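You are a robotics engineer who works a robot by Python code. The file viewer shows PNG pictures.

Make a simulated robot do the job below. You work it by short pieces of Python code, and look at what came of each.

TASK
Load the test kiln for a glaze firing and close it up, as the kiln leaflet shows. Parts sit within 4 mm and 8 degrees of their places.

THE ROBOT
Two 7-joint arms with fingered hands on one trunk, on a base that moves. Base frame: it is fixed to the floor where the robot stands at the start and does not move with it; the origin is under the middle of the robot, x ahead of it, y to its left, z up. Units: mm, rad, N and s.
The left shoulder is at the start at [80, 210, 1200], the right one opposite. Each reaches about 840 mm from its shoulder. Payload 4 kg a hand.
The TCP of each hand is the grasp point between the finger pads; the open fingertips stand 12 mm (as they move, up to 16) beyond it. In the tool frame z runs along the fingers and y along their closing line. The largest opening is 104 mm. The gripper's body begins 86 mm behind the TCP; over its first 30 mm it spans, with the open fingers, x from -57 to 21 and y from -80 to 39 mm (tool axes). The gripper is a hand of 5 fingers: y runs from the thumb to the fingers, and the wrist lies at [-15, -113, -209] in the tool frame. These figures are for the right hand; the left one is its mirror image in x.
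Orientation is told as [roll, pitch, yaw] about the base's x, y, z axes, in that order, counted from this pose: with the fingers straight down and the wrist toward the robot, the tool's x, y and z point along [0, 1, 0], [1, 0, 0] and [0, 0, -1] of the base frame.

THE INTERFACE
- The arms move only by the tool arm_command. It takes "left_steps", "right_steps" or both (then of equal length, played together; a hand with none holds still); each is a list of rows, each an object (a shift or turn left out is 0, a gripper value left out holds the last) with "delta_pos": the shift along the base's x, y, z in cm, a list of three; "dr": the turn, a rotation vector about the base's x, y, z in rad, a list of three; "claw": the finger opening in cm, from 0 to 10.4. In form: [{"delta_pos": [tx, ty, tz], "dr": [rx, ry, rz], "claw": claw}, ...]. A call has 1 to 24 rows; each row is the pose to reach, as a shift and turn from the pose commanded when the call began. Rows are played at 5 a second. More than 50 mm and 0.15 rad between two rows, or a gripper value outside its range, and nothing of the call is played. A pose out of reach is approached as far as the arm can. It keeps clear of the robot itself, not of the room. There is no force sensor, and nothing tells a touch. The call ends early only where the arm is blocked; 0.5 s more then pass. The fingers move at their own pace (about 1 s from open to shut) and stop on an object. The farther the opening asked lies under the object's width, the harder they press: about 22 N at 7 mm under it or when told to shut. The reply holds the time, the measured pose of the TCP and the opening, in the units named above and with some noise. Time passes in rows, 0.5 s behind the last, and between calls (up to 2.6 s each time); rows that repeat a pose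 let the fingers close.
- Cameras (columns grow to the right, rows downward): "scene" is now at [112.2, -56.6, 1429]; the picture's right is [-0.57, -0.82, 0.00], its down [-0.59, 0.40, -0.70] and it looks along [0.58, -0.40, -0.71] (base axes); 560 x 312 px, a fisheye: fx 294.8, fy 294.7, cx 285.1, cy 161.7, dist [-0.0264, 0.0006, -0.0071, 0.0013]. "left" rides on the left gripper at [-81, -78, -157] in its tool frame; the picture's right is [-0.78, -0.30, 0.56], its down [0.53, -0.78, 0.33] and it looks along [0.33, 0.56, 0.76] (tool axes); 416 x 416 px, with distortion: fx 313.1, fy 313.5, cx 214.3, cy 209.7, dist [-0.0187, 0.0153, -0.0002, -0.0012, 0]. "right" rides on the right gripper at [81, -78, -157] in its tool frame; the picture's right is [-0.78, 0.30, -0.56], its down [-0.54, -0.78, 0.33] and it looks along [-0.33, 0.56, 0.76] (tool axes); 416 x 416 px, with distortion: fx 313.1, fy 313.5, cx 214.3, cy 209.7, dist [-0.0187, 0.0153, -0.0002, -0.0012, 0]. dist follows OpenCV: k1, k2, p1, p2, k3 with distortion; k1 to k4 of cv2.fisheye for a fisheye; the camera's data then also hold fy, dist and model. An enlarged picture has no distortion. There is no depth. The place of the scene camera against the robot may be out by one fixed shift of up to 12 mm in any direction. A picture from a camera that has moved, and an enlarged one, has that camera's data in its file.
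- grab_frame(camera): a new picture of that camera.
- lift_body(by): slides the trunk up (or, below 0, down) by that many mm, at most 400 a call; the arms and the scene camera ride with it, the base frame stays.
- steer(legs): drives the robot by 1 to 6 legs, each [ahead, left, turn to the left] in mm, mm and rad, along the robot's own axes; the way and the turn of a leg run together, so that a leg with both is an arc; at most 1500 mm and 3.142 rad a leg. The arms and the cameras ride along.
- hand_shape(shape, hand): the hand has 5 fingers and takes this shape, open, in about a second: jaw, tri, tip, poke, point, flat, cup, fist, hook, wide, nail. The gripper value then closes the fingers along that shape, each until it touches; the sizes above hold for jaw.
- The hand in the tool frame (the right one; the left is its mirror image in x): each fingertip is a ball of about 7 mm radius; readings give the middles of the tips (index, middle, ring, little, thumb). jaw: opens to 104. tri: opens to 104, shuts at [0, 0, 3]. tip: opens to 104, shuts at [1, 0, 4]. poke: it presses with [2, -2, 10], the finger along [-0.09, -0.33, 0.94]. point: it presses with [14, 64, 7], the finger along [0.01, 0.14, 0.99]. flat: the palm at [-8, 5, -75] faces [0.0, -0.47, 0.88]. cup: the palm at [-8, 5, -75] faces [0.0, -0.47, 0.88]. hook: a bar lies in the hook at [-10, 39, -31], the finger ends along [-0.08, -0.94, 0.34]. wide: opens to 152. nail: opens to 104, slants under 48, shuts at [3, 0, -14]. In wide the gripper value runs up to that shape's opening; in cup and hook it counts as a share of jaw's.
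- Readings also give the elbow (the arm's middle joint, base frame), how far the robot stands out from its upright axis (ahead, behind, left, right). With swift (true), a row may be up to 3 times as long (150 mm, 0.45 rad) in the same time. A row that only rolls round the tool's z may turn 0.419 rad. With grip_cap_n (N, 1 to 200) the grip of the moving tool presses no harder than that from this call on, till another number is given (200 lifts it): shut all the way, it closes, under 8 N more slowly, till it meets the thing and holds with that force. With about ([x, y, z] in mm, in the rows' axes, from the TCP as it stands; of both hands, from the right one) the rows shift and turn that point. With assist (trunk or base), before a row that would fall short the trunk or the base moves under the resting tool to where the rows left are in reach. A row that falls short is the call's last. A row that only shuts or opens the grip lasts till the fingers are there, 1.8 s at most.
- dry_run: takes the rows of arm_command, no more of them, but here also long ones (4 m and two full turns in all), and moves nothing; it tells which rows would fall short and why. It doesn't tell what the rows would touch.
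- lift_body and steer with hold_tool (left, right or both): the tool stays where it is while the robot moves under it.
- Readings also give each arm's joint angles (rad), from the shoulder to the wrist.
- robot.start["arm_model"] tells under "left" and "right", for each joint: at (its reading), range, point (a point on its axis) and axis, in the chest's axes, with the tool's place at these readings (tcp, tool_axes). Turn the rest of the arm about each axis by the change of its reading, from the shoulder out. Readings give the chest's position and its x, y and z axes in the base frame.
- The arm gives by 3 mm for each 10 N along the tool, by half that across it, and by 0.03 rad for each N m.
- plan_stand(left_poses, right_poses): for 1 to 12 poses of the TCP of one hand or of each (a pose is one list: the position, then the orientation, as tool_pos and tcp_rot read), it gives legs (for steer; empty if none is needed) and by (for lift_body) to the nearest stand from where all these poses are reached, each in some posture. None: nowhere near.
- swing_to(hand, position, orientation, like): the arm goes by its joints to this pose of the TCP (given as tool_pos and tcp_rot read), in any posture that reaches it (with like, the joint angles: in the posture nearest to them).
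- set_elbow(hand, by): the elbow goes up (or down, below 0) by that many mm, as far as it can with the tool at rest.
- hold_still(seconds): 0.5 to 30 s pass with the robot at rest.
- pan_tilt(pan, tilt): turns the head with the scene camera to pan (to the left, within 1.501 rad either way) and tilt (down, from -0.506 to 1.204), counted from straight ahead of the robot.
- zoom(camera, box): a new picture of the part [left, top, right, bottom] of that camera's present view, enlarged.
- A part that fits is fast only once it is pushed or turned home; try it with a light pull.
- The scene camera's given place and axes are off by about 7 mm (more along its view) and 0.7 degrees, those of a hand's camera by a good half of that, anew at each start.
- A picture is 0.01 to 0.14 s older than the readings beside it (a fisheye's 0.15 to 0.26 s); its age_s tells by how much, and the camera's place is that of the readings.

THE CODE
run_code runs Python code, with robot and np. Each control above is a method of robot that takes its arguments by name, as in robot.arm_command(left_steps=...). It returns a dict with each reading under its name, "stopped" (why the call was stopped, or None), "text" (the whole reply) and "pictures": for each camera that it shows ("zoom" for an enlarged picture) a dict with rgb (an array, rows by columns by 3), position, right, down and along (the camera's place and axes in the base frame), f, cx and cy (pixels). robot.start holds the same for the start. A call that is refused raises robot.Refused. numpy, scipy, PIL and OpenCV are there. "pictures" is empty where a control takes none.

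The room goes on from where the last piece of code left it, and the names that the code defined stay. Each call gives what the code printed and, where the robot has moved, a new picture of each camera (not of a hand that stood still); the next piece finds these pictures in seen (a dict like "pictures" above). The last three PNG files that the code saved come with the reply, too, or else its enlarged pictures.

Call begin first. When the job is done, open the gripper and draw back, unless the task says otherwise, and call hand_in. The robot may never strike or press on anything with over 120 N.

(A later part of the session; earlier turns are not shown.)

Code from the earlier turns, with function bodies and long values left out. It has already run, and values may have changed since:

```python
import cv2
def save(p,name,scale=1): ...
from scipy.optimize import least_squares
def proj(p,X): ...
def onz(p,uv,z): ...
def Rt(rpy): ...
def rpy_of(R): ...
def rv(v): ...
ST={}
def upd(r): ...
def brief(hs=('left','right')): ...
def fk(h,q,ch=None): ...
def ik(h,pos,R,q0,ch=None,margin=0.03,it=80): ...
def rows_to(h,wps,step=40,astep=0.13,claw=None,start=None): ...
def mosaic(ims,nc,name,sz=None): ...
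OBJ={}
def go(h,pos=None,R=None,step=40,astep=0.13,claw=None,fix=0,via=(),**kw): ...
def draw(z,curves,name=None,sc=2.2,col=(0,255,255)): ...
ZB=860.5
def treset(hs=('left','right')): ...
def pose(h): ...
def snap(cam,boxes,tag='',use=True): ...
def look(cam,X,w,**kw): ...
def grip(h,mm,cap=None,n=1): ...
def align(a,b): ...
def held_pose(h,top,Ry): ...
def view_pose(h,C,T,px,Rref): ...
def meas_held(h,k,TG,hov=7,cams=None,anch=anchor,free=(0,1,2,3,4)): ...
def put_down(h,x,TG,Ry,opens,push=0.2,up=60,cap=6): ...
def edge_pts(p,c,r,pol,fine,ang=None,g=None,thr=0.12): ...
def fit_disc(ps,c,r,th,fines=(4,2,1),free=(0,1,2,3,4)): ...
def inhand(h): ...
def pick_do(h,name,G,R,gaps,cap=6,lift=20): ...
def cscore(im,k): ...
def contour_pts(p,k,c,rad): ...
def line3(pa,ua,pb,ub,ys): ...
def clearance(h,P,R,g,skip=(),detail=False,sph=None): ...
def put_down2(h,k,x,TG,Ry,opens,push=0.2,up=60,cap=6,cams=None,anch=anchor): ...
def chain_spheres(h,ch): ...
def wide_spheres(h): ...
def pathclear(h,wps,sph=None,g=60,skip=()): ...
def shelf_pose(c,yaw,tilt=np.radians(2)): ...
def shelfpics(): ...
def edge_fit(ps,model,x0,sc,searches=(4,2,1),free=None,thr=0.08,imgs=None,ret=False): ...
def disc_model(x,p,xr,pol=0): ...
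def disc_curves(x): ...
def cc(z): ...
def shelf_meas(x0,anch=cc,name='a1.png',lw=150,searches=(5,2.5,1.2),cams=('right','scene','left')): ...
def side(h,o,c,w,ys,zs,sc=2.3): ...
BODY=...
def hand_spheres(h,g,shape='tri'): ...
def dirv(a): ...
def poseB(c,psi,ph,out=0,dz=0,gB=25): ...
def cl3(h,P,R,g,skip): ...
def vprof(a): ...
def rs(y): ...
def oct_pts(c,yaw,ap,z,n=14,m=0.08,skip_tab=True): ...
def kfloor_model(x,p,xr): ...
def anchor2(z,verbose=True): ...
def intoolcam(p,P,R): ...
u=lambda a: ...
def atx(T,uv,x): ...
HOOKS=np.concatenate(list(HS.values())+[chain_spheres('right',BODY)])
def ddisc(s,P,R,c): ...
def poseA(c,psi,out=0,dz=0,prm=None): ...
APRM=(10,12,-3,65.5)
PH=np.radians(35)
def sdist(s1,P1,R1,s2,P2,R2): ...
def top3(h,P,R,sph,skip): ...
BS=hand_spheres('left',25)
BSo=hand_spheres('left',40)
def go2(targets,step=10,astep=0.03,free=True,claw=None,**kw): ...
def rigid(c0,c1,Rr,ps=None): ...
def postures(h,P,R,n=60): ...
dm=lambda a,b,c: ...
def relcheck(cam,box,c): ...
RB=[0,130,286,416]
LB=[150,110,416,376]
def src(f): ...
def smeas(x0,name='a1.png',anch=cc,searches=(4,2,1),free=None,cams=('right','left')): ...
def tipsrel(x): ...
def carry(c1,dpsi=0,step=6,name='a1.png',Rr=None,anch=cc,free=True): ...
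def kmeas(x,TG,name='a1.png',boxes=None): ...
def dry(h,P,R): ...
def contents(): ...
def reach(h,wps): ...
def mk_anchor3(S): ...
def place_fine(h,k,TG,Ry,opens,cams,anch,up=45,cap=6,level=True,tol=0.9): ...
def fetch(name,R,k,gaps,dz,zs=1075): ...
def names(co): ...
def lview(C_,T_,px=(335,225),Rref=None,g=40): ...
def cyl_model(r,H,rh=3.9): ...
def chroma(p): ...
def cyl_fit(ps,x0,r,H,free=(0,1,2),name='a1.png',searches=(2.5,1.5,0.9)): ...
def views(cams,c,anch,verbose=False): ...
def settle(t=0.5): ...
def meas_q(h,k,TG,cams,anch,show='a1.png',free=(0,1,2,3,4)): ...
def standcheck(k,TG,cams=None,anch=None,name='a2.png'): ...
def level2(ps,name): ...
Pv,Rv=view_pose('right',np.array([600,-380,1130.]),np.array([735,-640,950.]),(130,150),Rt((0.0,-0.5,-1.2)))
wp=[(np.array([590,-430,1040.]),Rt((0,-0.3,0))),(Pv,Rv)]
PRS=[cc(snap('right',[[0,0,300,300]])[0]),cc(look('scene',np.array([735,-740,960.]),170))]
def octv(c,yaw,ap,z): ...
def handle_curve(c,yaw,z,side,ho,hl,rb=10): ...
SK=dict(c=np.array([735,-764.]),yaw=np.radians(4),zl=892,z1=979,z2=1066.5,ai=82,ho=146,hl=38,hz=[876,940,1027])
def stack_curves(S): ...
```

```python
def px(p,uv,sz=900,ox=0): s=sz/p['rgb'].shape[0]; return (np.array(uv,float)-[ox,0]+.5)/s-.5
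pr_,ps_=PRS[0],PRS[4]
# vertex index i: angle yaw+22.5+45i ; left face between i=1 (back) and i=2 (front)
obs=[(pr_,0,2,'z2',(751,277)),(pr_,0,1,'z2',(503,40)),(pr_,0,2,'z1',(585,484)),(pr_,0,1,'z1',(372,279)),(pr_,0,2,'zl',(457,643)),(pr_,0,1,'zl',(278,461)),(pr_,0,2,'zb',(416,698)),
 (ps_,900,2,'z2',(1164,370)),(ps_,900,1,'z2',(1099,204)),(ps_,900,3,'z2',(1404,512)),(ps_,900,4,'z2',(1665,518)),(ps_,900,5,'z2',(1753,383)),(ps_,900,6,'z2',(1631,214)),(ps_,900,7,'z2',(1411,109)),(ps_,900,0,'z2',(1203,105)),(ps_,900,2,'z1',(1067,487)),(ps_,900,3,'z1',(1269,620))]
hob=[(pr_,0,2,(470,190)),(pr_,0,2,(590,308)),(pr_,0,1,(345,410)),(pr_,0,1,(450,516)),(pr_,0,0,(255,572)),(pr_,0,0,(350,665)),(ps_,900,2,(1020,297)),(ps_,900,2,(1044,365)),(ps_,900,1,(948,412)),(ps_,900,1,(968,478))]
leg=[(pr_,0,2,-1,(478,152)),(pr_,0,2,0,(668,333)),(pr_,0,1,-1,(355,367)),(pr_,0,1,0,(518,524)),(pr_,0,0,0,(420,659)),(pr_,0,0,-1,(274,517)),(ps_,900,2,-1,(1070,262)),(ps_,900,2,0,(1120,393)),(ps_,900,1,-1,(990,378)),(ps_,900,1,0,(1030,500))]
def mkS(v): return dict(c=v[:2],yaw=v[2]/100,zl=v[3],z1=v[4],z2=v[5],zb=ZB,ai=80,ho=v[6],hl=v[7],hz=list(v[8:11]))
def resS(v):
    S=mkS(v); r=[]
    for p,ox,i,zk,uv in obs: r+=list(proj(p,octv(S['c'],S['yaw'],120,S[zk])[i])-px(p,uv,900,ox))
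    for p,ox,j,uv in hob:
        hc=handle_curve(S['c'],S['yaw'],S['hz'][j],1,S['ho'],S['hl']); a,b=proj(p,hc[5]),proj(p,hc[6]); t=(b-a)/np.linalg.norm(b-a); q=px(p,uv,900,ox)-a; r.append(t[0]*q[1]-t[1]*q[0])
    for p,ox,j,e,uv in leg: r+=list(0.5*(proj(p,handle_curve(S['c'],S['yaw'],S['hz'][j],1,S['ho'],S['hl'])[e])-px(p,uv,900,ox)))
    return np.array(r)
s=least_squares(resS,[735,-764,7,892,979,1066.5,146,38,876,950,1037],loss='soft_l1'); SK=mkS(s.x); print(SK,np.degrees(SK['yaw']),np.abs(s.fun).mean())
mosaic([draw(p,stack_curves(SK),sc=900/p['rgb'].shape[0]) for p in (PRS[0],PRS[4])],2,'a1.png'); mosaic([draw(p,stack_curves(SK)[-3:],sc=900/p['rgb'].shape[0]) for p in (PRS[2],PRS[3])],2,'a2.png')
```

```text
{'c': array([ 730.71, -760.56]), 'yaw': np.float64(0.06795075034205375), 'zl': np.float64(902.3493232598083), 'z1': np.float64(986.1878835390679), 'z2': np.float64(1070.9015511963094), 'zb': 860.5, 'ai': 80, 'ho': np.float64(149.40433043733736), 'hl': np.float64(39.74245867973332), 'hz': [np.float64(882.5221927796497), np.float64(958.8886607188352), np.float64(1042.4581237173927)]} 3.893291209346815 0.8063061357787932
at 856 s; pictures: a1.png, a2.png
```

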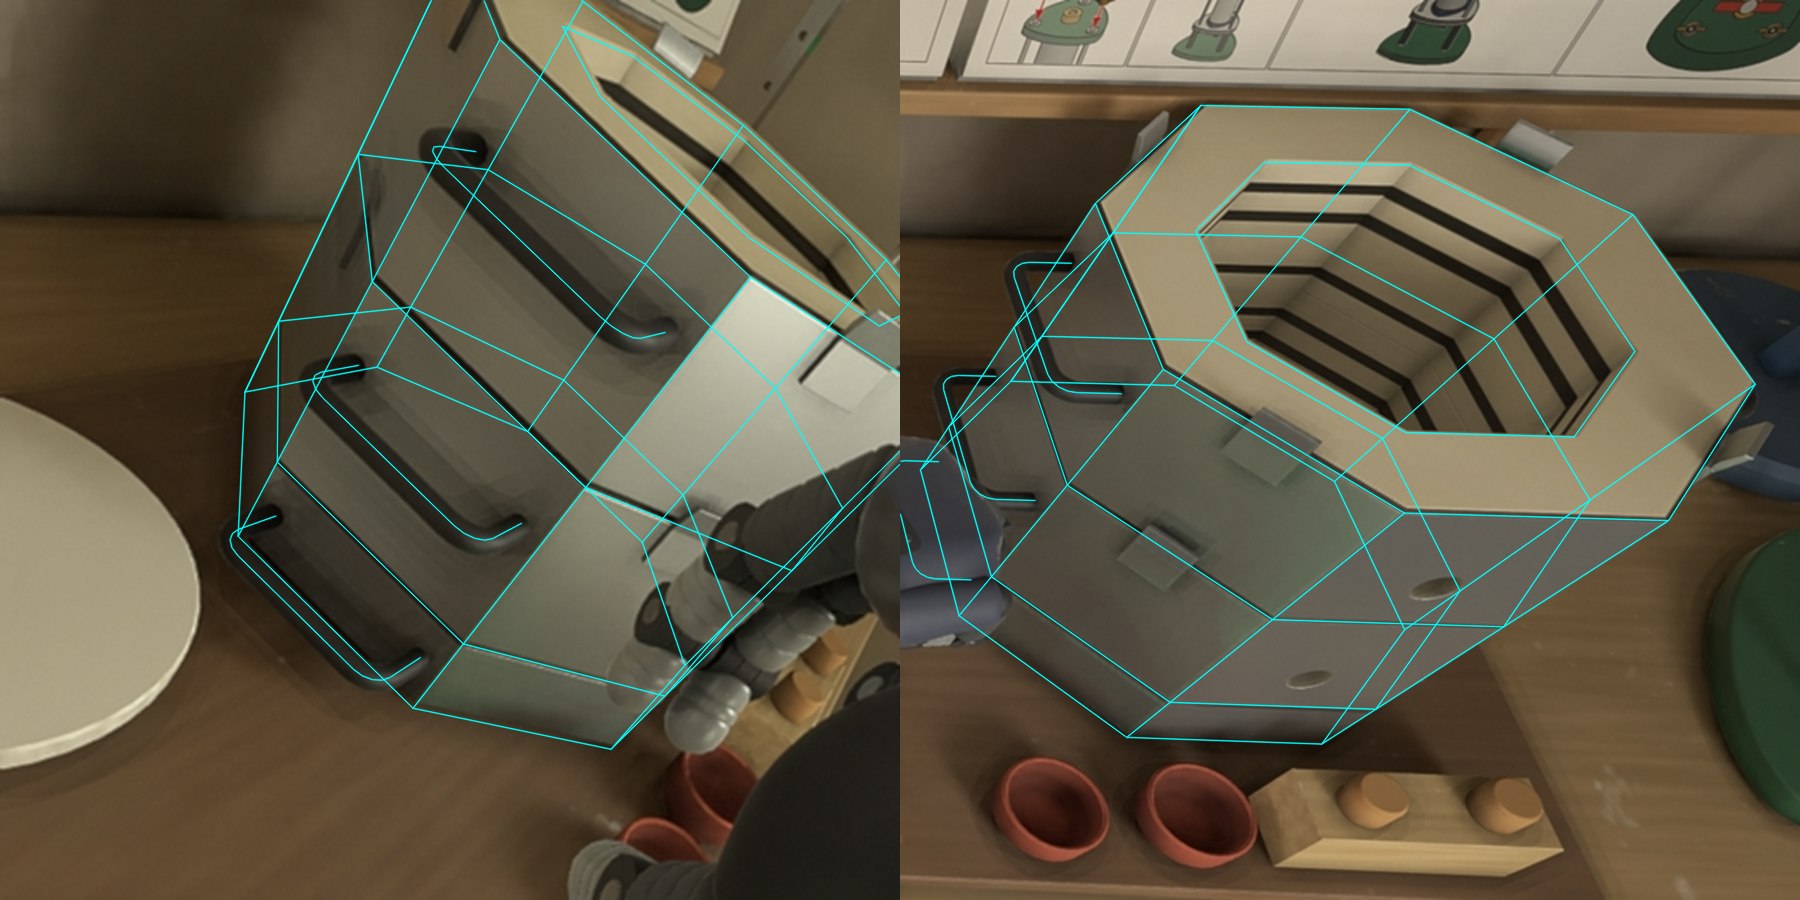

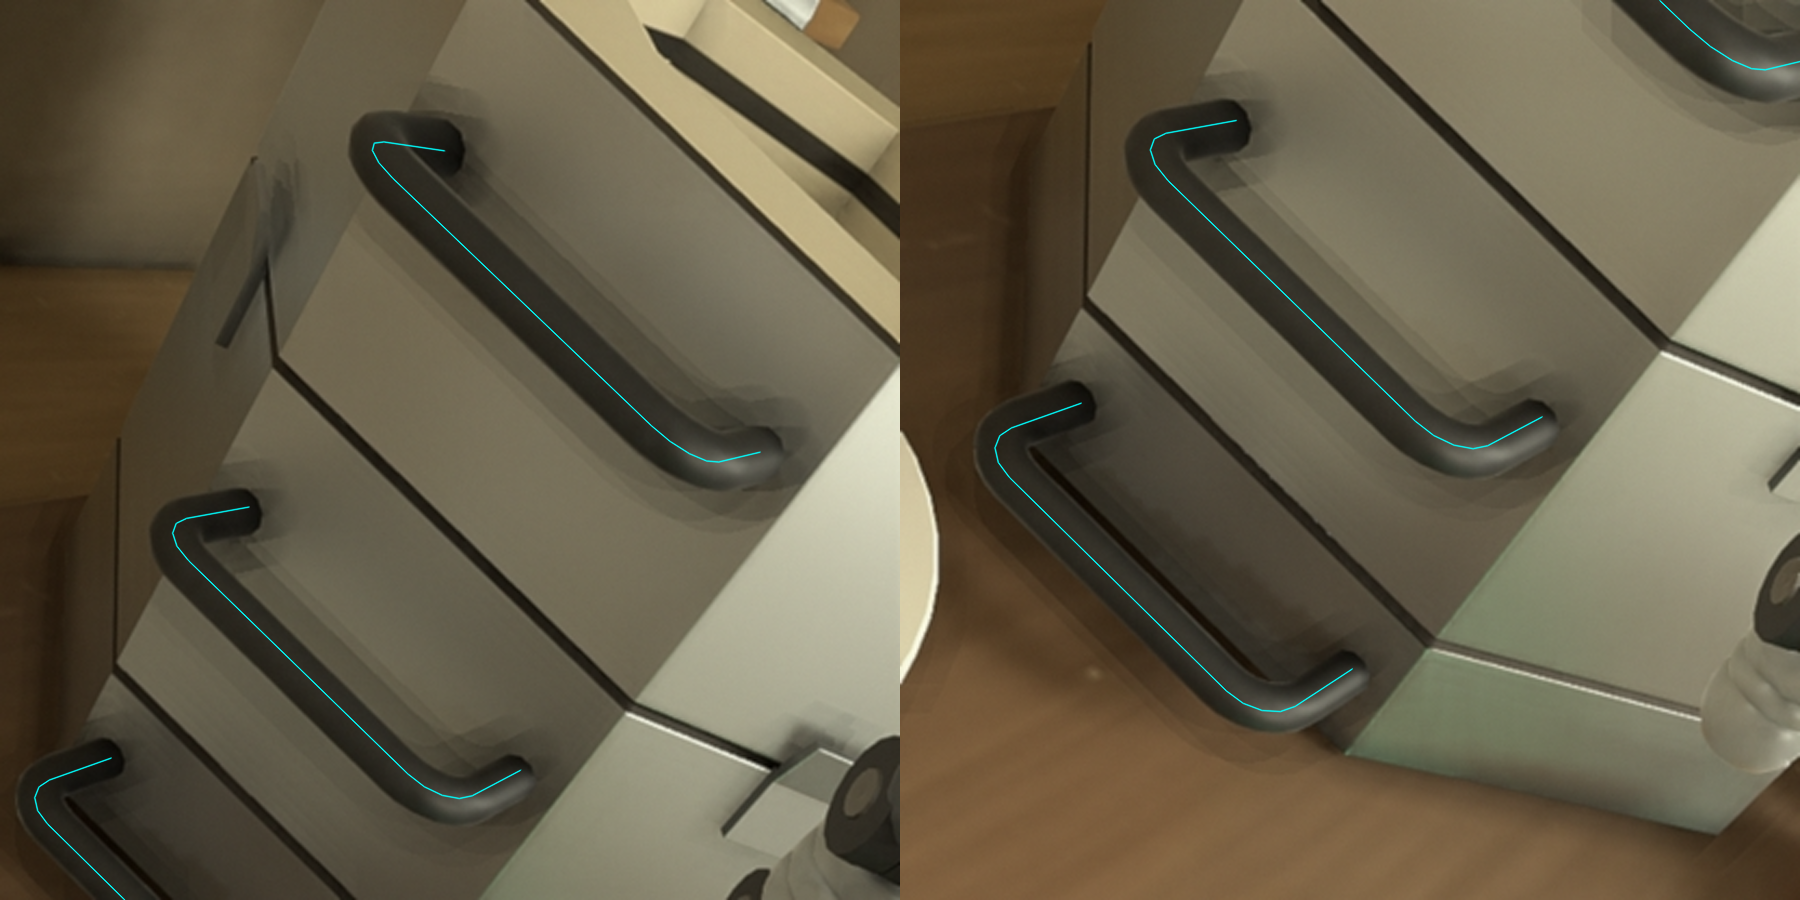

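```python
def stack_obj(c,yaw,z0,z1,hzs,tabs=12):
    o=[(c[0],c[1],122,z0,z1)]
    for i in range(8):
        for r_,dd in((60,61/np.cos(np.pi/8)),(10,111/np.cos(np.pi/8))): q=np.r_[c[:2],0]+dirv(yaw+np.pi/8+i*np.pi/4)*dd; o.append((q[0],q[1],r_,z0,z1))
    if tabs:
        for i in range(4): q=np.r_[c[:2],0]+dirv(yaw+np.pi/4+i*np.pi/2)*116; o.append((q[0],q[1],18,z1-15,z1+tabs))
    for z in hzs:
        for sd in(1,-1):
            hc=handle_curve(c,yaw,z,sd,149.4,39.7)
            for a,b in zip(hc[:-1],hc[1:]):
                for t in np.linspace(0,1,int(np.linalg.norm(b-a)/5)+1,endpoint=False): q=a+(b-a)*t; o.append((q[0],q[1],5,z-5,z+5))
    return o
OBJ['rings']=stack_obj(SK['c'],SK['yaw'],ZB,SK['z2'],SK['hz'])
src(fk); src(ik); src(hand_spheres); print(HOOKS.shape,BS.shape,BSo.shape); print(OBJ['H2'],OBJ['kiln'])
q=np.array(ST['right_joint angles']); print(np.array(fk('right',q)[2]))
```

```text
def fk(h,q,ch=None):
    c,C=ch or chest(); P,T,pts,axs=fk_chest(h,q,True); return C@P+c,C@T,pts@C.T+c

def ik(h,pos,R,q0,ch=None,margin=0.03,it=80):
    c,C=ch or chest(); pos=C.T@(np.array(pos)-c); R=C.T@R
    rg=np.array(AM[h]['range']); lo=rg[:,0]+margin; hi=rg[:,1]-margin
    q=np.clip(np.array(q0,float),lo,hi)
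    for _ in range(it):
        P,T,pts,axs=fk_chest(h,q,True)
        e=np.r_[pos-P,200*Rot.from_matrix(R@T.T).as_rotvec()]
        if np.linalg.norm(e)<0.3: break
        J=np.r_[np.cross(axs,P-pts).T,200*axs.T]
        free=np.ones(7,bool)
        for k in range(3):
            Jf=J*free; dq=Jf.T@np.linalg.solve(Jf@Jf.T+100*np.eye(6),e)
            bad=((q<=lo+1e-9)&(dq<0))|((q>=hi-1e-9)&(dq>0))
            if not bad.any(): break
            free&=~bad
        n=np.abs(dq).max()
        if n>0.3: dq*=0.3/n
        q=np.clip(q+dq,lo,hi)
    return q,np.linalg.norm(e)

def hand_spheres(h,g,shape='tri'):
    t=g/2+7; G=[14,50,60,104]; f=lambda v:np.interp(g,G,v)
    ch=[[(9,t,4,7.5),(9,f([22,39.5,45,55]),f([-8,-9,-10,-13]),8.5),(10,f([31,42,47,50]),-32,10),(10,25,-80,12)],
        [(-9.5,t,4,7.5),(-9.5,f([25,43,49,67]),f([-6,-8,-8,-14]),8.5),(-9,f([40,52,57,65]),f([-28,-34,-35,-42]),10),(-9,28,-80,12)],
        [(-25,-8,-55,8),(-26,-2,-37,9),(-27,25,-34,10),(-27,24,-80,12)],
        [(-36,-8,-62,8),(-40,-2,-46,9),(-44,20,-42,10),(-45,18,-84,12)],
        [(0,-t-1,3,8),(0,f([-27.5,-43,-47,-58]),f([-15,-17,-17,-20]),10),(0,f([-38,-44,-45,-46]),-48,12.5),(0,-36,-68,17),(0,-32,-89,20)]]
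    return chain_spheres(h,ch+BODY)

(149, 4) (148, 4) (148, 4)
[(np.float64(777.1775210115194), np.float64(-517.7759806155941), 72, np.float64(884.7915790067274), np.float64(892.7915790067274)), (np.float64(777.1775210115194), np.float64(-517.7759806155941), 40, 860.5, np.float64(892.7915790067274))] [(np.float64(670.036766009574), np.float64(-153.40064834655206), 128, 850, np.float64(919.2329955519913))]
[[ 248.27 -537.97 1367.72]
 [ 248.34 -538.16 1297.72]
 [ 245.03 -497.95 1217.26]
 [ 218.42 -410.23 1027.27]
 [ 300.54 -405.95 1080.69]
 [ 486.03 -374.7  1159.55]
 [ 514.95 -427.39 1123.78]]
at 856 s; pictures: none, as the robot has not moved
```

```python
MY=np.diag([1,-1,1.]); MX=np.diag([-1,1,1.])
def mirror(c,PR): return np.array(c)+MY@(PR[0]-c),MY@PR[1]@MX
def msph(s): s=s.copy(); s[:,0]*=-1; return s
def objdist(X,r,skip=()):
    res={}
    for k,cy in OBJ.items():
        if k in skip: continue
        cy=np.array(cy,float); dr=np.hypot(X[:,0,None]-cy[:,0],X[:,1,None]-cy[:,1])-cy[:,2]; dz=np.maximum(cy[:,3]-X[:,2,None],X[:,2,None]-cy[:,4])
        res[k]=float((np.where((dr>0)&(dz>0),np.hypot(dr,dz),np.maximum(dr,dz))-r[:,None]).min())
    d=np.maximum(np.maximum(np.array([240,-1400,1255])-X,X-np.array([660,-965,2200])),0); res['cabinet']=float((np.linalg.norm(d,axis=1)-r).min())
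    dx=(815-0.063*(X[:,1]+150)+0.27*np.maximum(X[:,2]-1075,0)-X[:,0])*0.96; dz=1052-X[:,2]
    res['leaflet']=float((np.where((dx>0)&(dz>0),np.hypot(dx,dz),np.maximum(dx,dz))-r).min()); return res
def arm_sph(h,q,ch=None):
    pts=fk(h,q,ch)[2]; X=[];r=[]
    for a,b,ra,rb in((1,3,65,62),(3,4,62,52),(4,5,52,50)):
        for t in np.linspace(0,1,7): X.append(pts[a]+(pts[b]-pts[a])*t); r.append(ra+(rb-ra)*t)
    return np.array(X),np.array(r)
def armclear(h,q,ch=None,skip=()):
    d=objdist(*arm_sph(h,q,ch),skip); k=min(d,key=d.get); return round(d[k]),k
def handclear(P,R,sph,skip=(),n=2):
    d=objdist(np.array(P)+sph[:,:3]@R.T,sph[:,3],skip); return sorted([(round(v),k) for k,v in d.items()])[:n]
H2=np.array([777.2,-517.8,892.3]); qA=np.array([0.183,1.038,-1.403,0.901,0.656,-1.059,0.841]); qB=np.array([1.384,-0.419,-1.566,1.412,-0.67,-0.169,0.258])
for psi in(-35,-25,-15,-5):
    ps_=np.radians(psi); print('A psi',psi)
    for prm in (APRM,(3,12,-3,65.5)):
        a=poseA(H2,ps_,0,0,prm); a2=poseA(H2,ps_,17,0,prm); s='  %s %s %s'%(prm[0],handclear(*a,HOOKS,('H2',)),handclear(*a2,HOOKS,('H2',),1))
        for ch in((172,-333,1297),(195,-333,1350),(195,-280,1320)):
            q,e=ik('right',*a,qA,(np.array(ch,float),np.eye(3))); s+=' | %s e%.0f j4 %.1f'%(armclear('right',q,(np.array(ch,float),np.eye(3))),e,q[3])
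        print(s)
for psi in(10,18,25,32):
    ps_=np.radians(-psi); a=mirror(H2,poseA(H2,ps_,0,0)); b=mirror(H2,poseB(H2,ps_,PH,0,0)); b2=mirror(H2,poseB(H2,ps_,PH,25,3)); ch=(np.array([195,-420,1297.]),np.eye(3))
    q,e=ik('left',*a,qA,ch); qb,eb=ik('right',*b2,qB,ch)
    print('B psi',psi,handclear(*a,msph(HOOKS),('H2',)),armclear('left',q,ch),round(e),q[3].round(1),'pinch',handclear(*b,msph(BS),('H2',)),handclear(*b2,msph(BSo),('H2',),1),armclear('right',qb,ch),round(eb))
```

```text
A psi -35
  10 [(21, 'rings'), (25, 'leaflet')] [(12, 'leaflet')] | (32, 'rings') e0 j4 0.9 | (37, 'rings') e0 j4 0.9 | (38, 'rings') e0 j4 1.0
  3 [(15, 'rings'), (44, 'leaflet')] [(18, 'rings')] | (36, 'rings') e0 j4 1.0 | (39, 'rings') e0 j4 1.0 | (40, 'rings') e0 j4 1.1
A psi -25
  10 [(22, 'rings'), (36, 'leaflet')] [(16, 'rings')] | (27, 'rings') e0 j4 0.9 | (31, 'rings') e0 j4 0.9 | (32, 'rings') e0 j4 1.0
  3 [(22, 'rings'), (54, 'leaflet')] [(18, 'rings')] | (26, 'rings') e0 j4 1.0 | (28, 'rings') e0 j4 1.0 | (29, 'rings') e0 j4 1.1
A psi -15
  10 [(17, 'rings'), (31, 'leaflet')] [(14, 'rings')] | (23, 'rings') e0 j4 0.9 | (26, 'rings') e0 j4 0.9 | (26, 'rings') e0 j4 1.0
  3 [(14, 'rings'), (50, 'leaflet')] [(9, 'rings')] | (15, 'rings') e0 j4 1.0 | (18, 'rings') e0 j4 1.0 | (19, 'rings') e0 j4 1.1
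A psi -5
  10 [(12, 'rings'), (27, 'leaflet')] [(11, 'rings')] | (18, 'rings') e0 j4 0.9 | (21, 'rings') e0 j4 0.9 | (21, 'rings') e0 j4 0.9
  3 [(3, 'rings'), (46, 'leaflet')] [(1, 'rings')] | (6, 'rings') e0 j4 1.0 | (8, 'rings') e0 j4 0.9 | (9, 'rings') e0 j4 1.0
B psi 10 [(-11, 'rings'), (25, 'leaflet')] (56, 'leaflet') 0 0.5 pinch [(18, 'rings'), (73, 'b1')] [(18, 'rings')] (89, 'b1') 0
B psi 18 [(-13, 'rings'), (29, 'leaflet')] (60, 'leaflet') 0 0.5 pinch [(3, 'rings'), (59, 'b1')] [(4, 'rings')] (73, 'b1') 0
B psi 25 [(-11, 'rings'), (32, 'leaflet')] (62, 'leaflet') 0 0.4 pinch [(-6, 'rings'), (56, 'b1')] [(-6, 'rings')] (58, 'rings') 0
B psi 32 [(-7, 'rings'), (36, 'leaflet')] (58, 'rings') 0 0.4 pinch [(-11, 'rings'), (56, 'b1')] [(-13, 'rings')] (27, 'rings') 0
at 856 s; pictures: none, as the robot has not moved
```

```python
OBJ['stand1']=[(768,-368,36,ZB,885)]; PS2=np.radians(-22)
for out,dz in((17,0),(17,20),(17,36),(5,36),(-20,40),(-60,80)):
    a=poseA(H2,PS2,out,dz); q,e=ik('right',*a,qA); print(out,dz,handclear(*a,HOOKS,(),3),armclear('right',q))
a0=poseA(H2,PS2,-90,100); wp=[(np.array([620,-490,1020.]),Rt((0,0,-0.5))),a0]
print(reach('right',wp),pathclear('right',wp,g=27))
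go('right',*a0,via=wp[:1],step=25,astep=0.08,fix=1); brief(('right',)); print(armclear('right',np.array(ST['right_joint angles'])))
```

```text
17 0 [(7, 'H2'), (16, 'rings'), (21, 'leaflet')] (23, 'rings')
17 20 [(4, 'H2'), (14, 'leaflet'), (20, 'rings')] (36, 'rings')
17 36 [(9, 'leaflet'), (15, 'H2'), (24, 'rings')] (46, 'rings')
5 36 [(8, 'H2'), (18, 'leaflet'), (23, 'rings')] (47, 'rings')
-20 40 [(11, 'H2'), (22, 'rings'), (35, 'leaflet')] (53, 'rings')
-60 80 [(25, 'rings'), (43, 'leaflet'), (51, 'H2')] (80, 'rings')
False (34.7, 'rings')
note right reading off by [-75.55  17.43  41.39] [  -5.24 -147.83 -248.98]
big error [ 57.11 -13.17 -31.29] [0.   0.14 0.23]
Traceback (most recent call last):
  File "code161", line 6, in <module>
    go('right',*a0,via=wp[:1],step=25,astep=0.08,fix=1); brief(('right',)); print(armclear('right',np.array(ST['right_joint angles'])))
    ~~^^^^^^^^^^^^^^^^^^^^^^^^^^^^^^^^^^^^^^^^^^^^^^^^^
  File "code35", line 49, in go
    return _go(h,pos,R,step,astep,claw,fix,via,**kw)
  File "code41", line 55, in _go
    if np.linalg.norm(e)>8: print('big error',e,a); raise RuntimeError('err')
                                                    ^^^^^^^^^^^^^^^^^^^^^^^^^
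RuntimeError: err
at 859 s; pictures: scene, right
```

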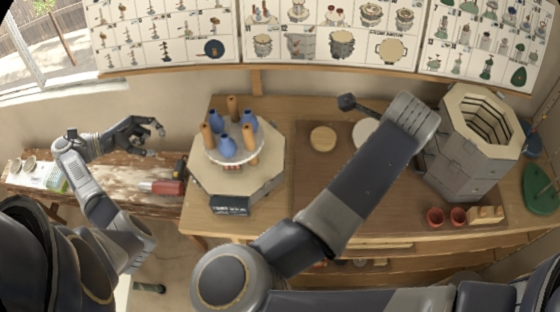

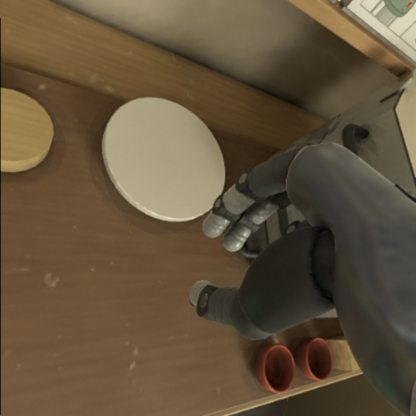

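```python
treset(('right',)); brief(('right',)); print(ST['text'][:300]); q=np.array(ST['right_joint angles']); print(armclear('right',q),clearance('right',*pose('right'),27))
Pn=np.array([560,-500,1040.]); Rn=Rt((0,-0.3,0)); postures('right',Pn,Rn)
print(reach('right',[(Pn,Rn)]),pathclear('right',[(Pn,Rn)],g=27))
```

```text
right [641.6, -494.3, 1007.9] [-0.014, 0.032, -0.42] gap 27.2 q [1.857, -1.155, -1.545, 1.936, -1.045, -1.089, -0.241] elb [306.4, -272.7, 1176.1]
t 859.2 base [171.9, -332.8, -0.004] chest [171.9, -330.1, 1297.0] stopped None
t: 859.2
left_tool_pos: [627.1, 23.1, 993.4]
left_tcp_rot: [-1.117, -0.134, -0.139]
left_finger_gap: 38.5
left_shape: tri
left_fingertips: [[-9.5, 25.3, 4.0], [8.7, 26.1, 3.6], [24.9, -6.7, -55.0], [36.4, -8.7, -62.1], [-0.8, -26.5, 3.0]]
left_joint angles: [0.733, 0.609, 0.319, 0.979, 1.094, -1.957
(219, 'rings') (69.2, 'rings')
True (72.9, 'rings')
at 859 s; pictures: scene
```

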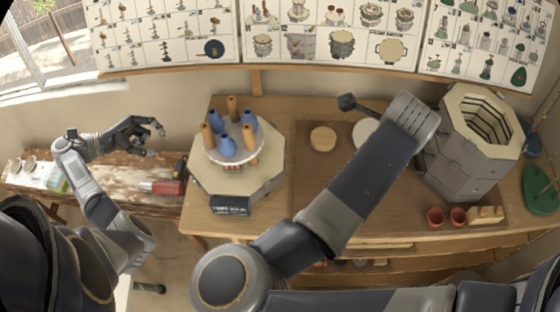

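```python
Pn=np.array([640,-480,1010.]); Rn=Rt((0,-0.35,0.1)); postures('right',Pn,Rn,n=120)
qn,e=ik('right',Pn,Rn,[1.2,0.8,-1.65,1.9,0.75,-1.1,0.2]); print(qn,e,fk('right',qn)[2][3])
q0=np.array(ST['right_joint angles'])
for t in np.linspace(0,1,11):
    q=q0+(qn-q0)*t; P_,R_,pts=fk('right',q); print(round(t,1),P_.round(0),pts[3].round(0),armclear('right',q),handclear(P_,R_,hand_spheres('right',27),(),1))
```

```text
[ 217. -541.  999.] [-0.   -0.04 -0.11  2.14 -0.02 -1.11  0.01] 0.43
[ 218. -546.  999.] [-0.36 -0.04  0.24  2.14 -0.02 -1.11  0.03] 0.43
[ 216. -536.  999.] [ 0.37 -0.04 -0.47  2.14 -0.02 -1.1  -0.  ] 0.42
[ 218. -551.  999.] [-0.72 -0.05  0.59  2.14 -0.01 -1.11  0.05] 0.43
[ 215. -525.  999.] [ 0.86 -0.07 -0.95  2.14 -0.02 -1.1  -0.05] 0.43
[ 220. -562.  999.] [-1.15 -0.07  0.99  2.14 -0.01 -1.11  0.09] 0.43
[ 214. -496. 1002.] [ 1.23 -0.15 -1.27  2.14 -0.02 -1.1  -0.15] 0.43
[ 228. -602. 1005.] [-1.55 -0.2   1.32  2.14 -0.01 -1.11  0.24] 0.32
[ 218. -419. 1024.] [-1.67  0.41  1.78  2.14 -0.03 -1.1  -0.44] 0.2
[ 220. -401. 1032.] [ 1.51 -0.47 -1.35  2.14 -0.03 -1.09 -0.51] 0.36
[ 258. -689. 1038.] [ 1.38  0.51 -1.8   2.14  0.01 -1.11  0.59] 0.43
[ 253. -309. 1103.] [ 1.67 -0.85 -1.27  2.14 -0.04 -1.08 -0.95] 0.2
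[ 264. -292. 1126.] [-1.43  0.94  1.9   2.14 -0.04 -1.07 -1.07] 0.43
[ 331. -781. 1141.] [ 1.17  1.   -1.92  2.14  0.03 -1.1   1.16] 0.43
[ 361. -259. 1293.] [-1.13  1.52  2.16  2.14 -0.03 -1.05 -1.8 ] 0.4
[ 448. -760. 1338.] [ 0.79  1.66 -2.26  2.14  0.04 -1.07  2.03] 0.3
[ 1.37  0.52 -1.8   2.14  0.01 -1.11  0.61] 0.008726985836738884 [ 259.64 -692.44 1040.02]
0.0 [ 639. -493. 1009.] [ 307. -269. 1176.] (219, 'rings') [(72, 'rings')]
0.1 [ 642. -502. 1001.] [ 288. -291. 1132.] (214, 'rings') [(65, 'rings')]
0.2 [ 646. -510.  997.] [ 271. -320. 1092.] (210, 'rings') [(59, 'rings')]
0.3 [ 651. -515.  996.] [ 255. -356. 1058.] (207, 'rings') [(54, 'rings')]
0.4 [ 656. -516.  998.] [ 242. -399. 1031.] (204, 'rings') [(51, 'rings')]
0.5 [ 659. -514. 1002.] [ 233. -446. 1012.] (201, 'rings') [(51, 'rings')]
0.6 [ 661. -510. 1005.] [ 229. -497. 1001.] (199, 'rings') [(54, 'rings')]
0.7 [ 660. -503. 1008.] [ 229. -548.  998.] (198, 'rings') [(59, 'rings')]
0.8 [ 656. -494. 1010.] [ 235. -599. 1004.] (196, 'rings') [(67, 'rings')]
0.9 [ 649. -486. 1011.] [ 245. -648. 1018.] (195, 'rings') [(76, 'rings')]
1.0 [ 640. -480. 1010.] [ 260. -692. 1040.] (195, 'rings') [(84, 'rings')]
at 859 s; pictures: none, as the robot has not moved
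```

```python
upd(robot.swing_to(hand='right',position=list(Pn),orientation=[0,-0.35,0.1],like=[float(v) for v in qn])); treset(('right',)); brief(('right',))
def sgo(h,P,R,via=(),sph=None,g=30,minc=12,skip=(),**kw):
    wp=[w[:2] for w in via]+[(P,R)]; ok=reach(h,wp); pc=pathclear(h,wp,sph=sph,g=g,skip=skip); assert ok and pc[0]>=minc,(ok,pc)
    go(h,P,R,via=via,**kw); print(h,'path',pc,'arm',armclear(h,np.array(ST[h+'_joint angles'])),'elbow',ST[h+'_elbow'])
a0=poseA(H2,PS2,-110,100)
sgo('right',*a0,step=20,astep=0.07,fix=1); brief(('right',))
```

```text
right [641.4, -479.8, 1009.4] [0.0, -0.349, 0.095] gap 27.2 q [1.37, 0.499, -1.805, 2.147, -0.014, -1.122, 0.604] elb [260.9, -693.2, 1037.0]
t 863.0 base [171.9, -332.8, -0.004] chest [173.3, -331.1, 1298.8] stopped None
right path (43.5, 'rings') arm (112, 'rings') elbow [408.0, -678.4, 1078.2]
right [697.6, -504.0, 966.2] [-0.048, 0.175, -0.169] gap 27.2 q [0.618, 0.789, -1.127, 1.607, 0.377, -1.6, 0.738] elb [408.0, -678.4, 1078.2]
t 866.0 base [171.9, -332.8, -0.004] chest [173.1, -331.3, 1297.8] stopped None
at 866 s; pictures: scene, right
```

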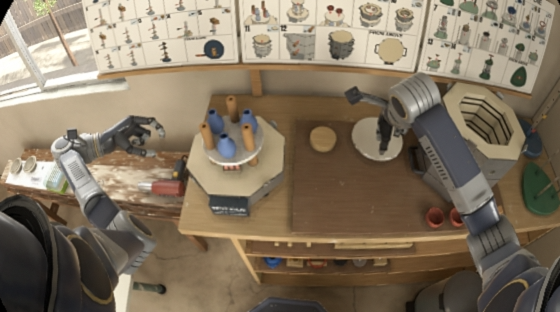

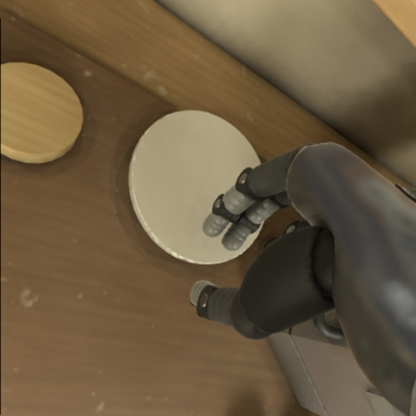

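```python
upd(robot.hand_shape(shape='hook',hand='right')); grip('right',104); print(ST['right_fingertips'])
b0=poseB(H2,PS2,PH,110,45); Pl,Rl=pose('left'); RBm=b0[1]
via=[(np.array([620,20,1120.]),Rl),(np.array([650,-180,1125.]),Rt((-0.2,-0.6,-0.35))),(np.array([650,-360,1070.]),RBm)]
wp=via+[b0]; print(b0[0],reach('left',wp),pathclear('left',wp,g=40))
qb,e=ik('left',*b0,qB); print(qb,e,fk('left',qb)[2][3],armclear('left',qb))
```

```text
[[8.2, 34.3, -17.4], [-9.8, 37.4, -10.4], [-27.8, 31.4, -16.4], [-46.8, 22.1, -30.1], [49.2, 48.4, -41.8]]
[ 626.14 -456.77  935.52] True (39.0, 'LR')
[ 1.06 -0.52 -1.49  1.56 -0.75 -0.27  0.23] 0.031209135086477827 [ 159.1  -242.23 1038.53] (174, 'kiln')
at 868 s; pictures: scene, right
```

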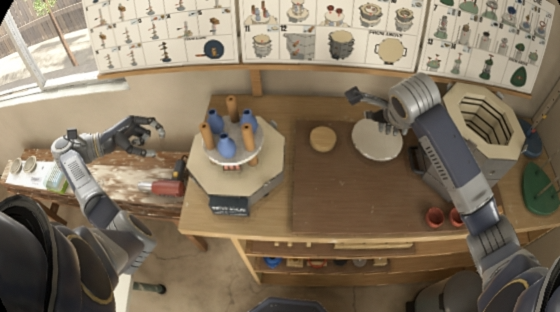

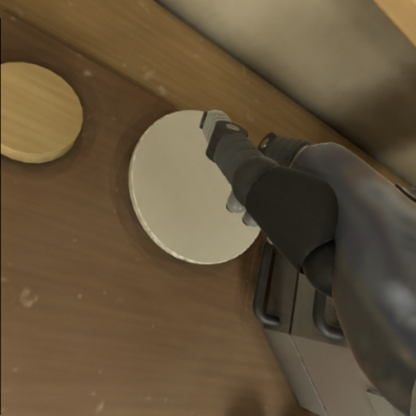

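```python
def h2meas(x0,cams,name='a1.png',free=(0,1,2)):
    settle(); ps=[cc(look(c_,x0[:3],w)) for c_,w in cams]
    x,info=edge_fit(ps,dm,x0,[1,1,1,.014,.014],(4,2,1),free=free); print('H2',x[:3],np.degrees(x[3:]),info)
    mosaic([draw(p,disc_curves(x),sc=620/p['rgb'].shape[0]) for p in ps],len(ps),name); return x
x=h2meas(np.r_[H2,0,0],[('right',210),('scene',80)],'a2.png'); x=h2meas(np.r_[x[:2],892.3,0,0],[('right',210),('scene',80)],'a2.png',free=(0,1))
H2=x[:3].copy(); OBJ['H2']=[(H2[0],H2[1],72,884.5,892.5),(H2[0],H2[1],40,860.5,892)]
a1=poseA(H2,PS2,-25,42)
sgo('right',*a1,sph=HOOKS,minc=10,step=15,astep=0.07,fix=1); brief(('right',))
x=h2meas(np.r_[H2,0,0],[('right',300),('scene',80)],free=(0,1))
```

```text
H2 [ 777.37 -518.18  892.09] [0. 0.] (188, 197, [95, 102])
H2 [ 777.29 -518.14  892.3 ] [0. 0.] (183, 195, [94, 101])
right path (12.9, 'H2') arm (59, 'rings') elbow [433.5, -663.5, 1096.7]
right [777.4, -537.9, 908.8] [-0.049, 0.172, -0.169] gap 39.7 q [0.506, 0.859, -1.058, 1.169, 0.419, -1.288, 0.607] elb [433.5, -663.5, 1096.7]
t 871.4 base [171.9, -332.8, -0.004] chest [173.1, -331.4, 1298.0] stopped None
H2 [ 776.92 -517.97  892.3 ] [0. 0.] (238, 250, [122, 128])
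at 872 s; pictures: scene, right, a2.png, a1.png
```

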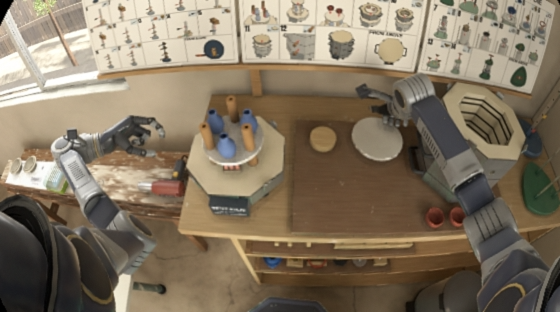

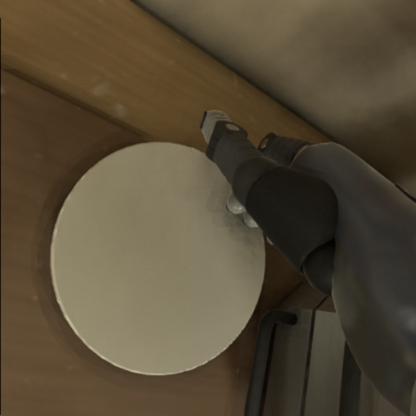

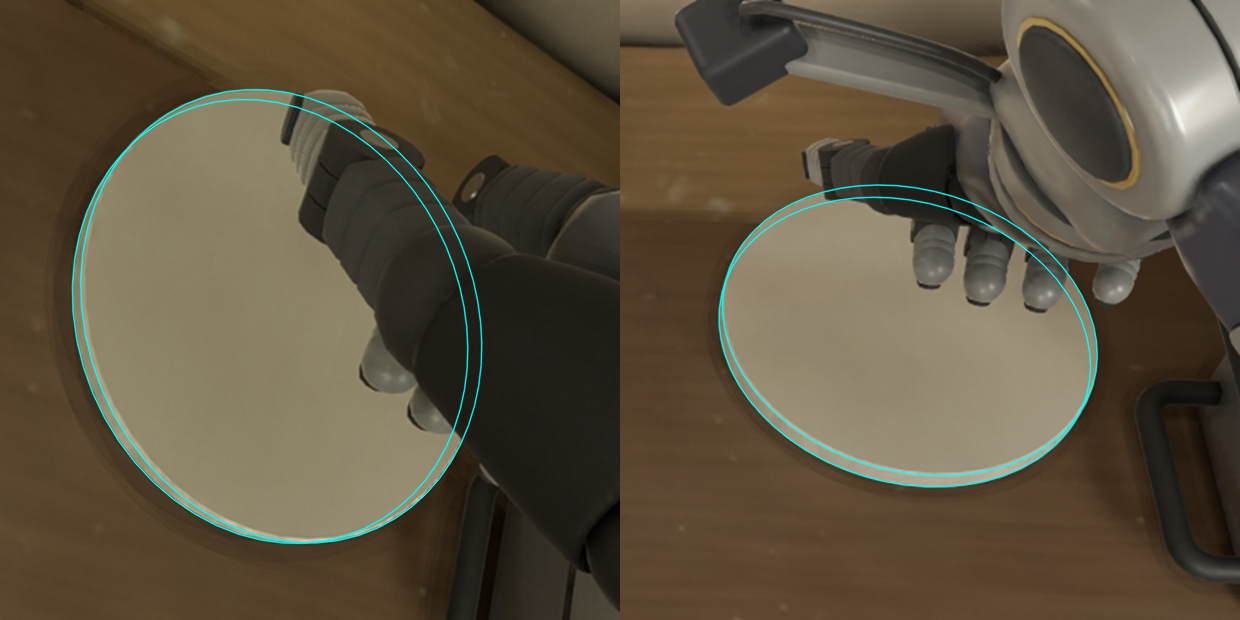

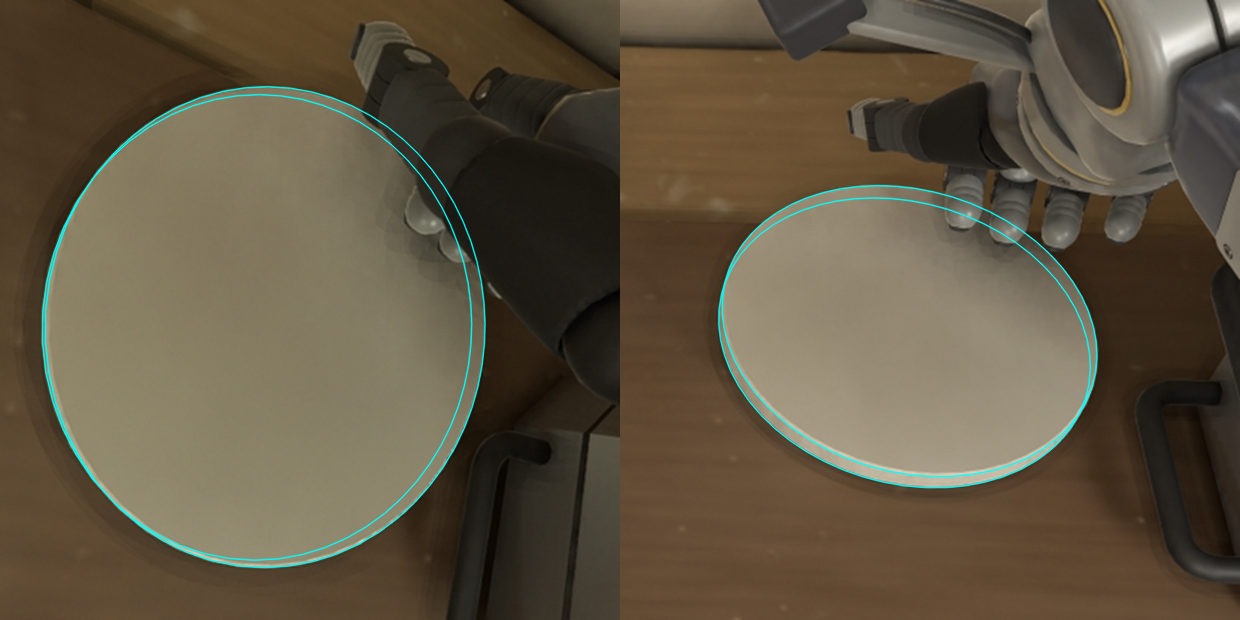

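```python
p=cc(dict(robot.grab_frame(camera='right')['pictures']['right'],cam='right')); print([onz(p,uv,850) for uv in((200,52),(290,120),(140,4))])
H2=np.array([777.1,-518.1,892.3])
upd(robot.set_elbow(hand='right',by=45)); brief(('right',)); qA2=np.array(ST['right_joint angles'])
WP=[poseA(H2,PS2,5,37,(5,12,-3,65.5)),poseA(H2,PS2,18,30,(4,12,-3,65.5)),poseA(H2,PS2,18,12,(6,12,-3,65.5)),poseA(H2,PS2,17,-1,(8,12,-3,65.5)),poseA(H2,PS2,8,-1),poseA(H2,PS2,0,-1)]
for a in WP:
    q,e=ik('right',*a,qA2); print(a[0],handclear(*a,HOOKS,(),3),armclear('right',q),(a[0]+HOOKS[:,:3]@a[1].T)[:,0].max()+10)
print(reach('right',WP),pathclear('right',WP[:4],sph=HOOKS))
```

```text
[array([ 964.55, -494.61,  850.  ]), array([ 964.97, -613.59,  850.  ]), array([ 966.84, -432.6 ,  850.  ])]
right [777.2, -538.2, 908.7] [-0.053, 0.174, -0.169] gap 39.7 q [0.583, 1.026, -1.375, 1.169, 0.635, -1.201, 0.771] elb [454.0, -697.4, 1137.3]
t 872.8 base [171.9, -332.8, -0.004] chest [173.1, -331.6, 1297.8] stopped None
[ 806.1  -547.78  899.66] [(9, 'H2'), (21, 'rings'), (29, 'leaflet')] (44, 'rings') 883.8181686830998
[ 818.37 -552.69  891.9 ] [(10, 'H2'), (18, 'rings'), (24, 'leaflet')] (35, 'rings') 895.4246297386464
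[ 817.93 -552.62  875.42] [(4, 'H2'), (17, 'rings'), (26, 'leaflet')] (25, 'rings') 896.3080267153496
[ 816.61 -552.17  863.96] [(7, 'H2'), (14, 'rings'), (27, 'leaflet')] (19, 'rings') 896.2218667313566
[ 807.91 -548.74  865.51] [(2, 'H2'), (18, 'rings'), (28, 'leaflet')] (23, 'rings') 888.6748381466637
[ 800.49 -545.74  865.51] [(0, 'H2'), (21, 'rings'), (35, 'leaflet')] (25, 'rings') 881.2573673101293
True (4.3, 'H2')
at 873 s; pictures: scene
```

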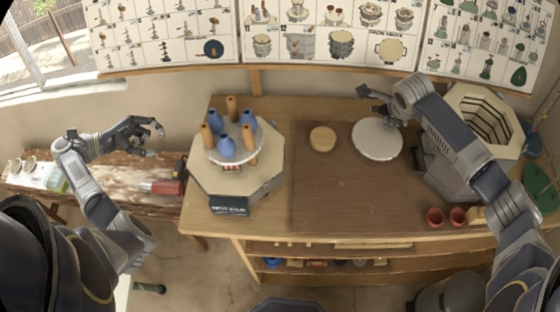

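```python
go('right',*WP[1],via=WP[:1],step=8,astep=0.04,fix=1); print(armclear('right',np.array(ST['right_joint angles'])),ST['right_elbow'])
settle(); p1,x1=relcheck('right',RB,H2)
go('right',*WP[3],via=WP[2:3],step=6,astep=0.03,fix=0); print(armclear('right',np.array(ST['right_joint angles'])),ST['right_elbow'])
settle(); p1,x1=relcheck('right',RB,H2); print(ST['right_fingertips']); brief(('right',))
mosaic([draw(p1,disc_curves(np.r_[H2,0,0]),sc=700/p1['rgb'].shape[0]),cv2.resize(look('scene',np.array([720,-600,1020.]),130)['rgb'],(700,700))],2,'a1.png')
```

```text
(37, 'rings') [458.2, -689.4, 1139.5]
right sees shelf off by [0.3  0.15] (53, 53, [53])
(20, 'rings') [465.2, -674.3, 1137.4]
right sees shelf off by [-0.12 -0.15] (39, 43, [43])
[[8.2, 34.3, -17.4], [-9.8, 37.4, -10.4], [-27.8, 31.4, -16.4], [-46.8, 22.1, -30.1], [49.2, 48.4, -41.8]]
right [815.9, -552.3, 863.3] [-0.054, 0.14, -0.175] gap 39.7 q [0.473, 1.016, -1.356, 0.888, 0.635, -0.997, 0.709] elb [465.2, -674.3, 1137.4]
t 877.3 base [171.9, -332.8, -0.004] chest [173.3, -331.5, 1297.5] stopped None
at 877 s; pictures: scene, right, a1.png
```

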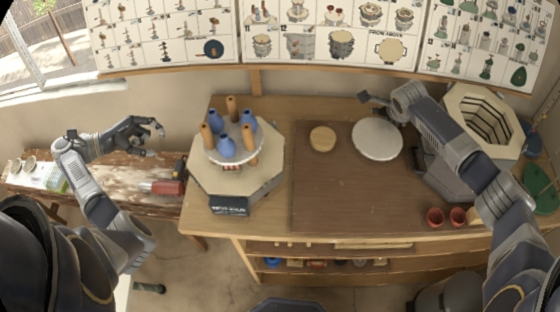

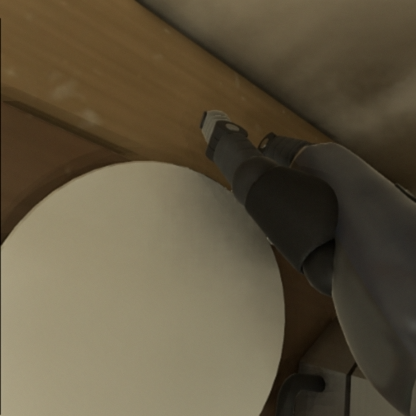

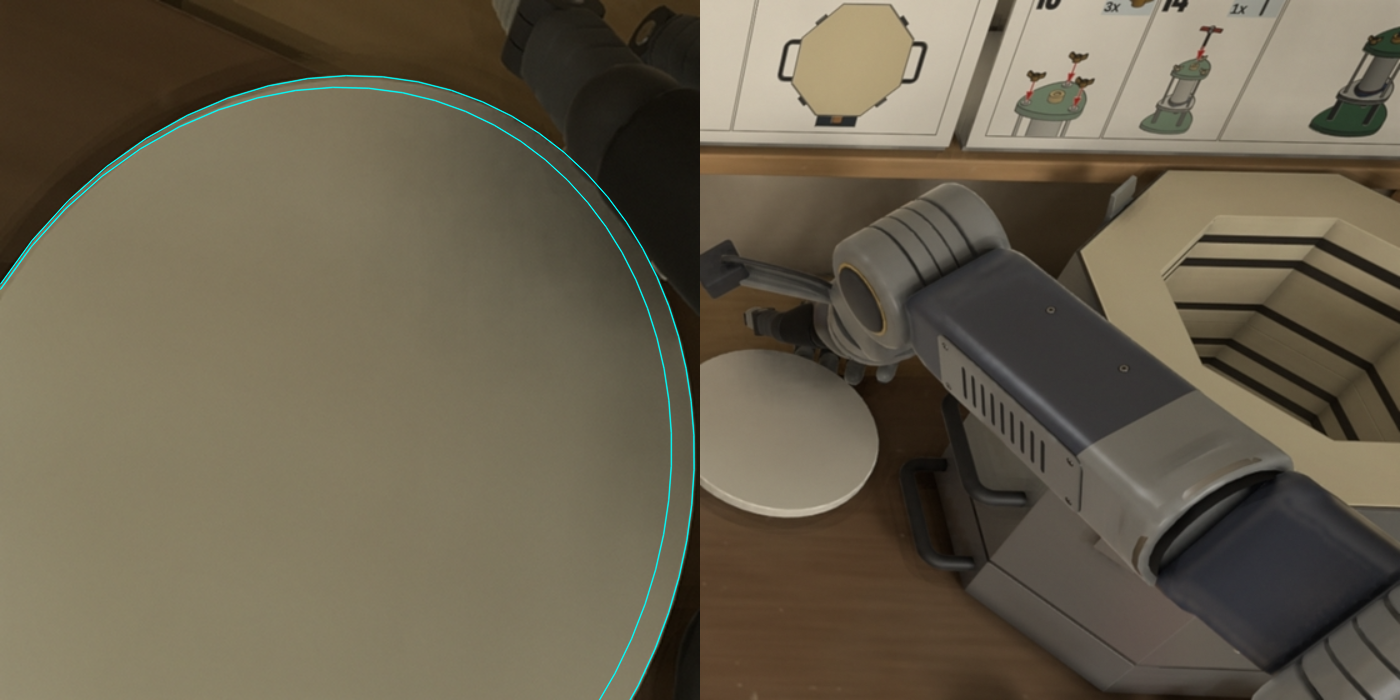

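```python
b0=poseB(H2,PS2,PH,70,25); Pl,Rl=pose('left'); RBm=b0[1]
via=[(np.array([620,20,1120.]),Rl),(np.array([645,-180,1125.]),Rt((-0.2,-0.6,-0.35))),(np.array([625,-330,1075.]),RBm),(np.array([630,-430,960.]),RBm)]
def mutual(h,wps,sph,osph):
    o='left' if h=='right' else 'right'; Po,Ro=pose(o); Xa,ra=arm_sph(o,np.array(ST[o+'_joint angles'])); Xo=np.r_[Po+osph[:,:3]@Ro.T,Xa]; ro=np.r_[osph[:,3],ra]; p0,Ra=pose(h); m=1e9
    for r in rows_to(h,wps,15,0.06):
        X=p0+10*np.array(r['delta_pos'])+sph[:,:3]@(rv(r['dr'])@Ra).T; m=min(m,(np.linalg.norm(X[:,None]-Xo,axis=2)-sph[:,3,None]-ro).min())
    return round(m)
print('mutual',mutual('left',via+[b0],BSo,HOOKS))
grip('left',40)
sgo('left',*via[2],via=via[:2],g=40,minc=25,step=25,astep=0.08); brief(('left',))
```

```text
mutual 72
left path (41.2, 'LR') arm (197, 'vF') elbow [226.8, -114.1, 998.1]
left [624.6, -329.1, 1075.5] [0.001, -0.609, -0.383] gap 40.2 q [0.251, -0.019, -0.794, 2.182, -0.195, -0.923, 0.155] elb [226.8, -114.1, 998.1]
t 884.7 base [171.9, -332.8, -0.004] chest [172.5, -332.5, 1297.5] stopped None
at 885 s; pictures: scene, left
```

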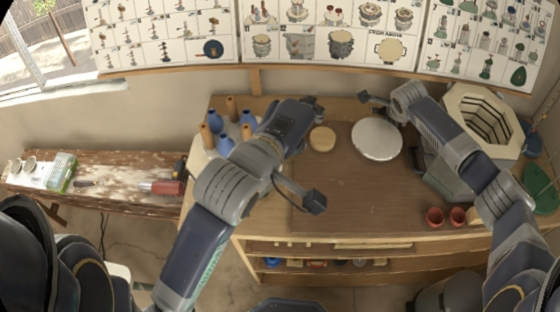

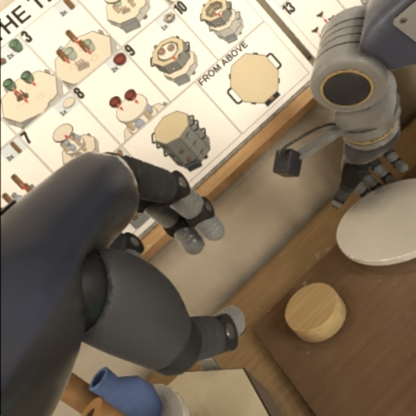

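```python
sgo('left',*b0,via=via[3:],g=40,minc=20,step=20,astep=0.08,fix=1); brief(('left',))
b1=poseB(H2,PS2,PH,22,3); sgo('left',*b1,sph=BSo,minc=2,step=8,fix=1)
settle(); p1,x1=relcheck('right',RB,H2); p2,x2=relcheck('left',LB,H2)
go('right',*WP[5],via=WP[4:5],step=3,astep=0.02,free=False)
settle(); p1,x1=relcheck('right',RB,H2); p2,x2=relcheck('left',LB,H2); print(ST['right_fingertips']); brief()
mosaic([draw(p,disc_curves(np.r_[H2,0,0]),sc=700/p['rgb'].shape[0]) for p in (p1,p2)],2,'a1.png')
```

```text
left path (37.0, 'H2') arm (136, 'kiln') elbow [325.2, -110.8, 1008.0]
left [661.7, -472.3, 915.1] [0.005, -0.613, -0.385] gap 40.2 q [-0.089, 0.291, -0.997, 1.391, -0.876, -0.728, 1.232] elb [325.2, -110.8, 1008.0]
t 888.3 base [171.9, -332.8, -0.004] chest [173.9, -332.5, 1298.6] stopped None
left path (5.7, 'H2') arm (109, 'kiln') elbow [371.3, -136.4, 1022.3]
right sees shelf off by [-0.09  1.18] (40, 46, [46])
left sees shelf off by [0.46 0.76] (71, 111, [111])
right sees shelf off by [-0.45  0.62] (88, 89, [89])
left sees shelf off by [0.37 0.83] (78, 107, [107])
[[8.2, 34.3, -17.4], [-9.8, 37.4, -10.4], [-27.8, 31.4, -16.4], [-46.8, 22.1, -30.1], [49.2, 48.4, -41.8]]
left [708.7, -490.5, 893.6] [0.005, -0.613, -0.387] gap 40.2 q [-0.208, 0.456, -0.951, 1.147, -0.878, -0.675, 1.398] elb [371.3, -136.4, 1022.3]
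right [801.9, -546.3, 865.2] [-0.053, 0.172, -0.176] gap 39.7 q [0.496, 1.002, -1.36, 0.951, 0.634, -1.052, 0.721] elb [461.9, -677.7, 1130.6]
t 894.0 base [171.9, -332.8, -0.004] chest [174.1, -332.7, 1298.7] stopped None
at 894 s; pictures: scene, right, left, a1.png
```

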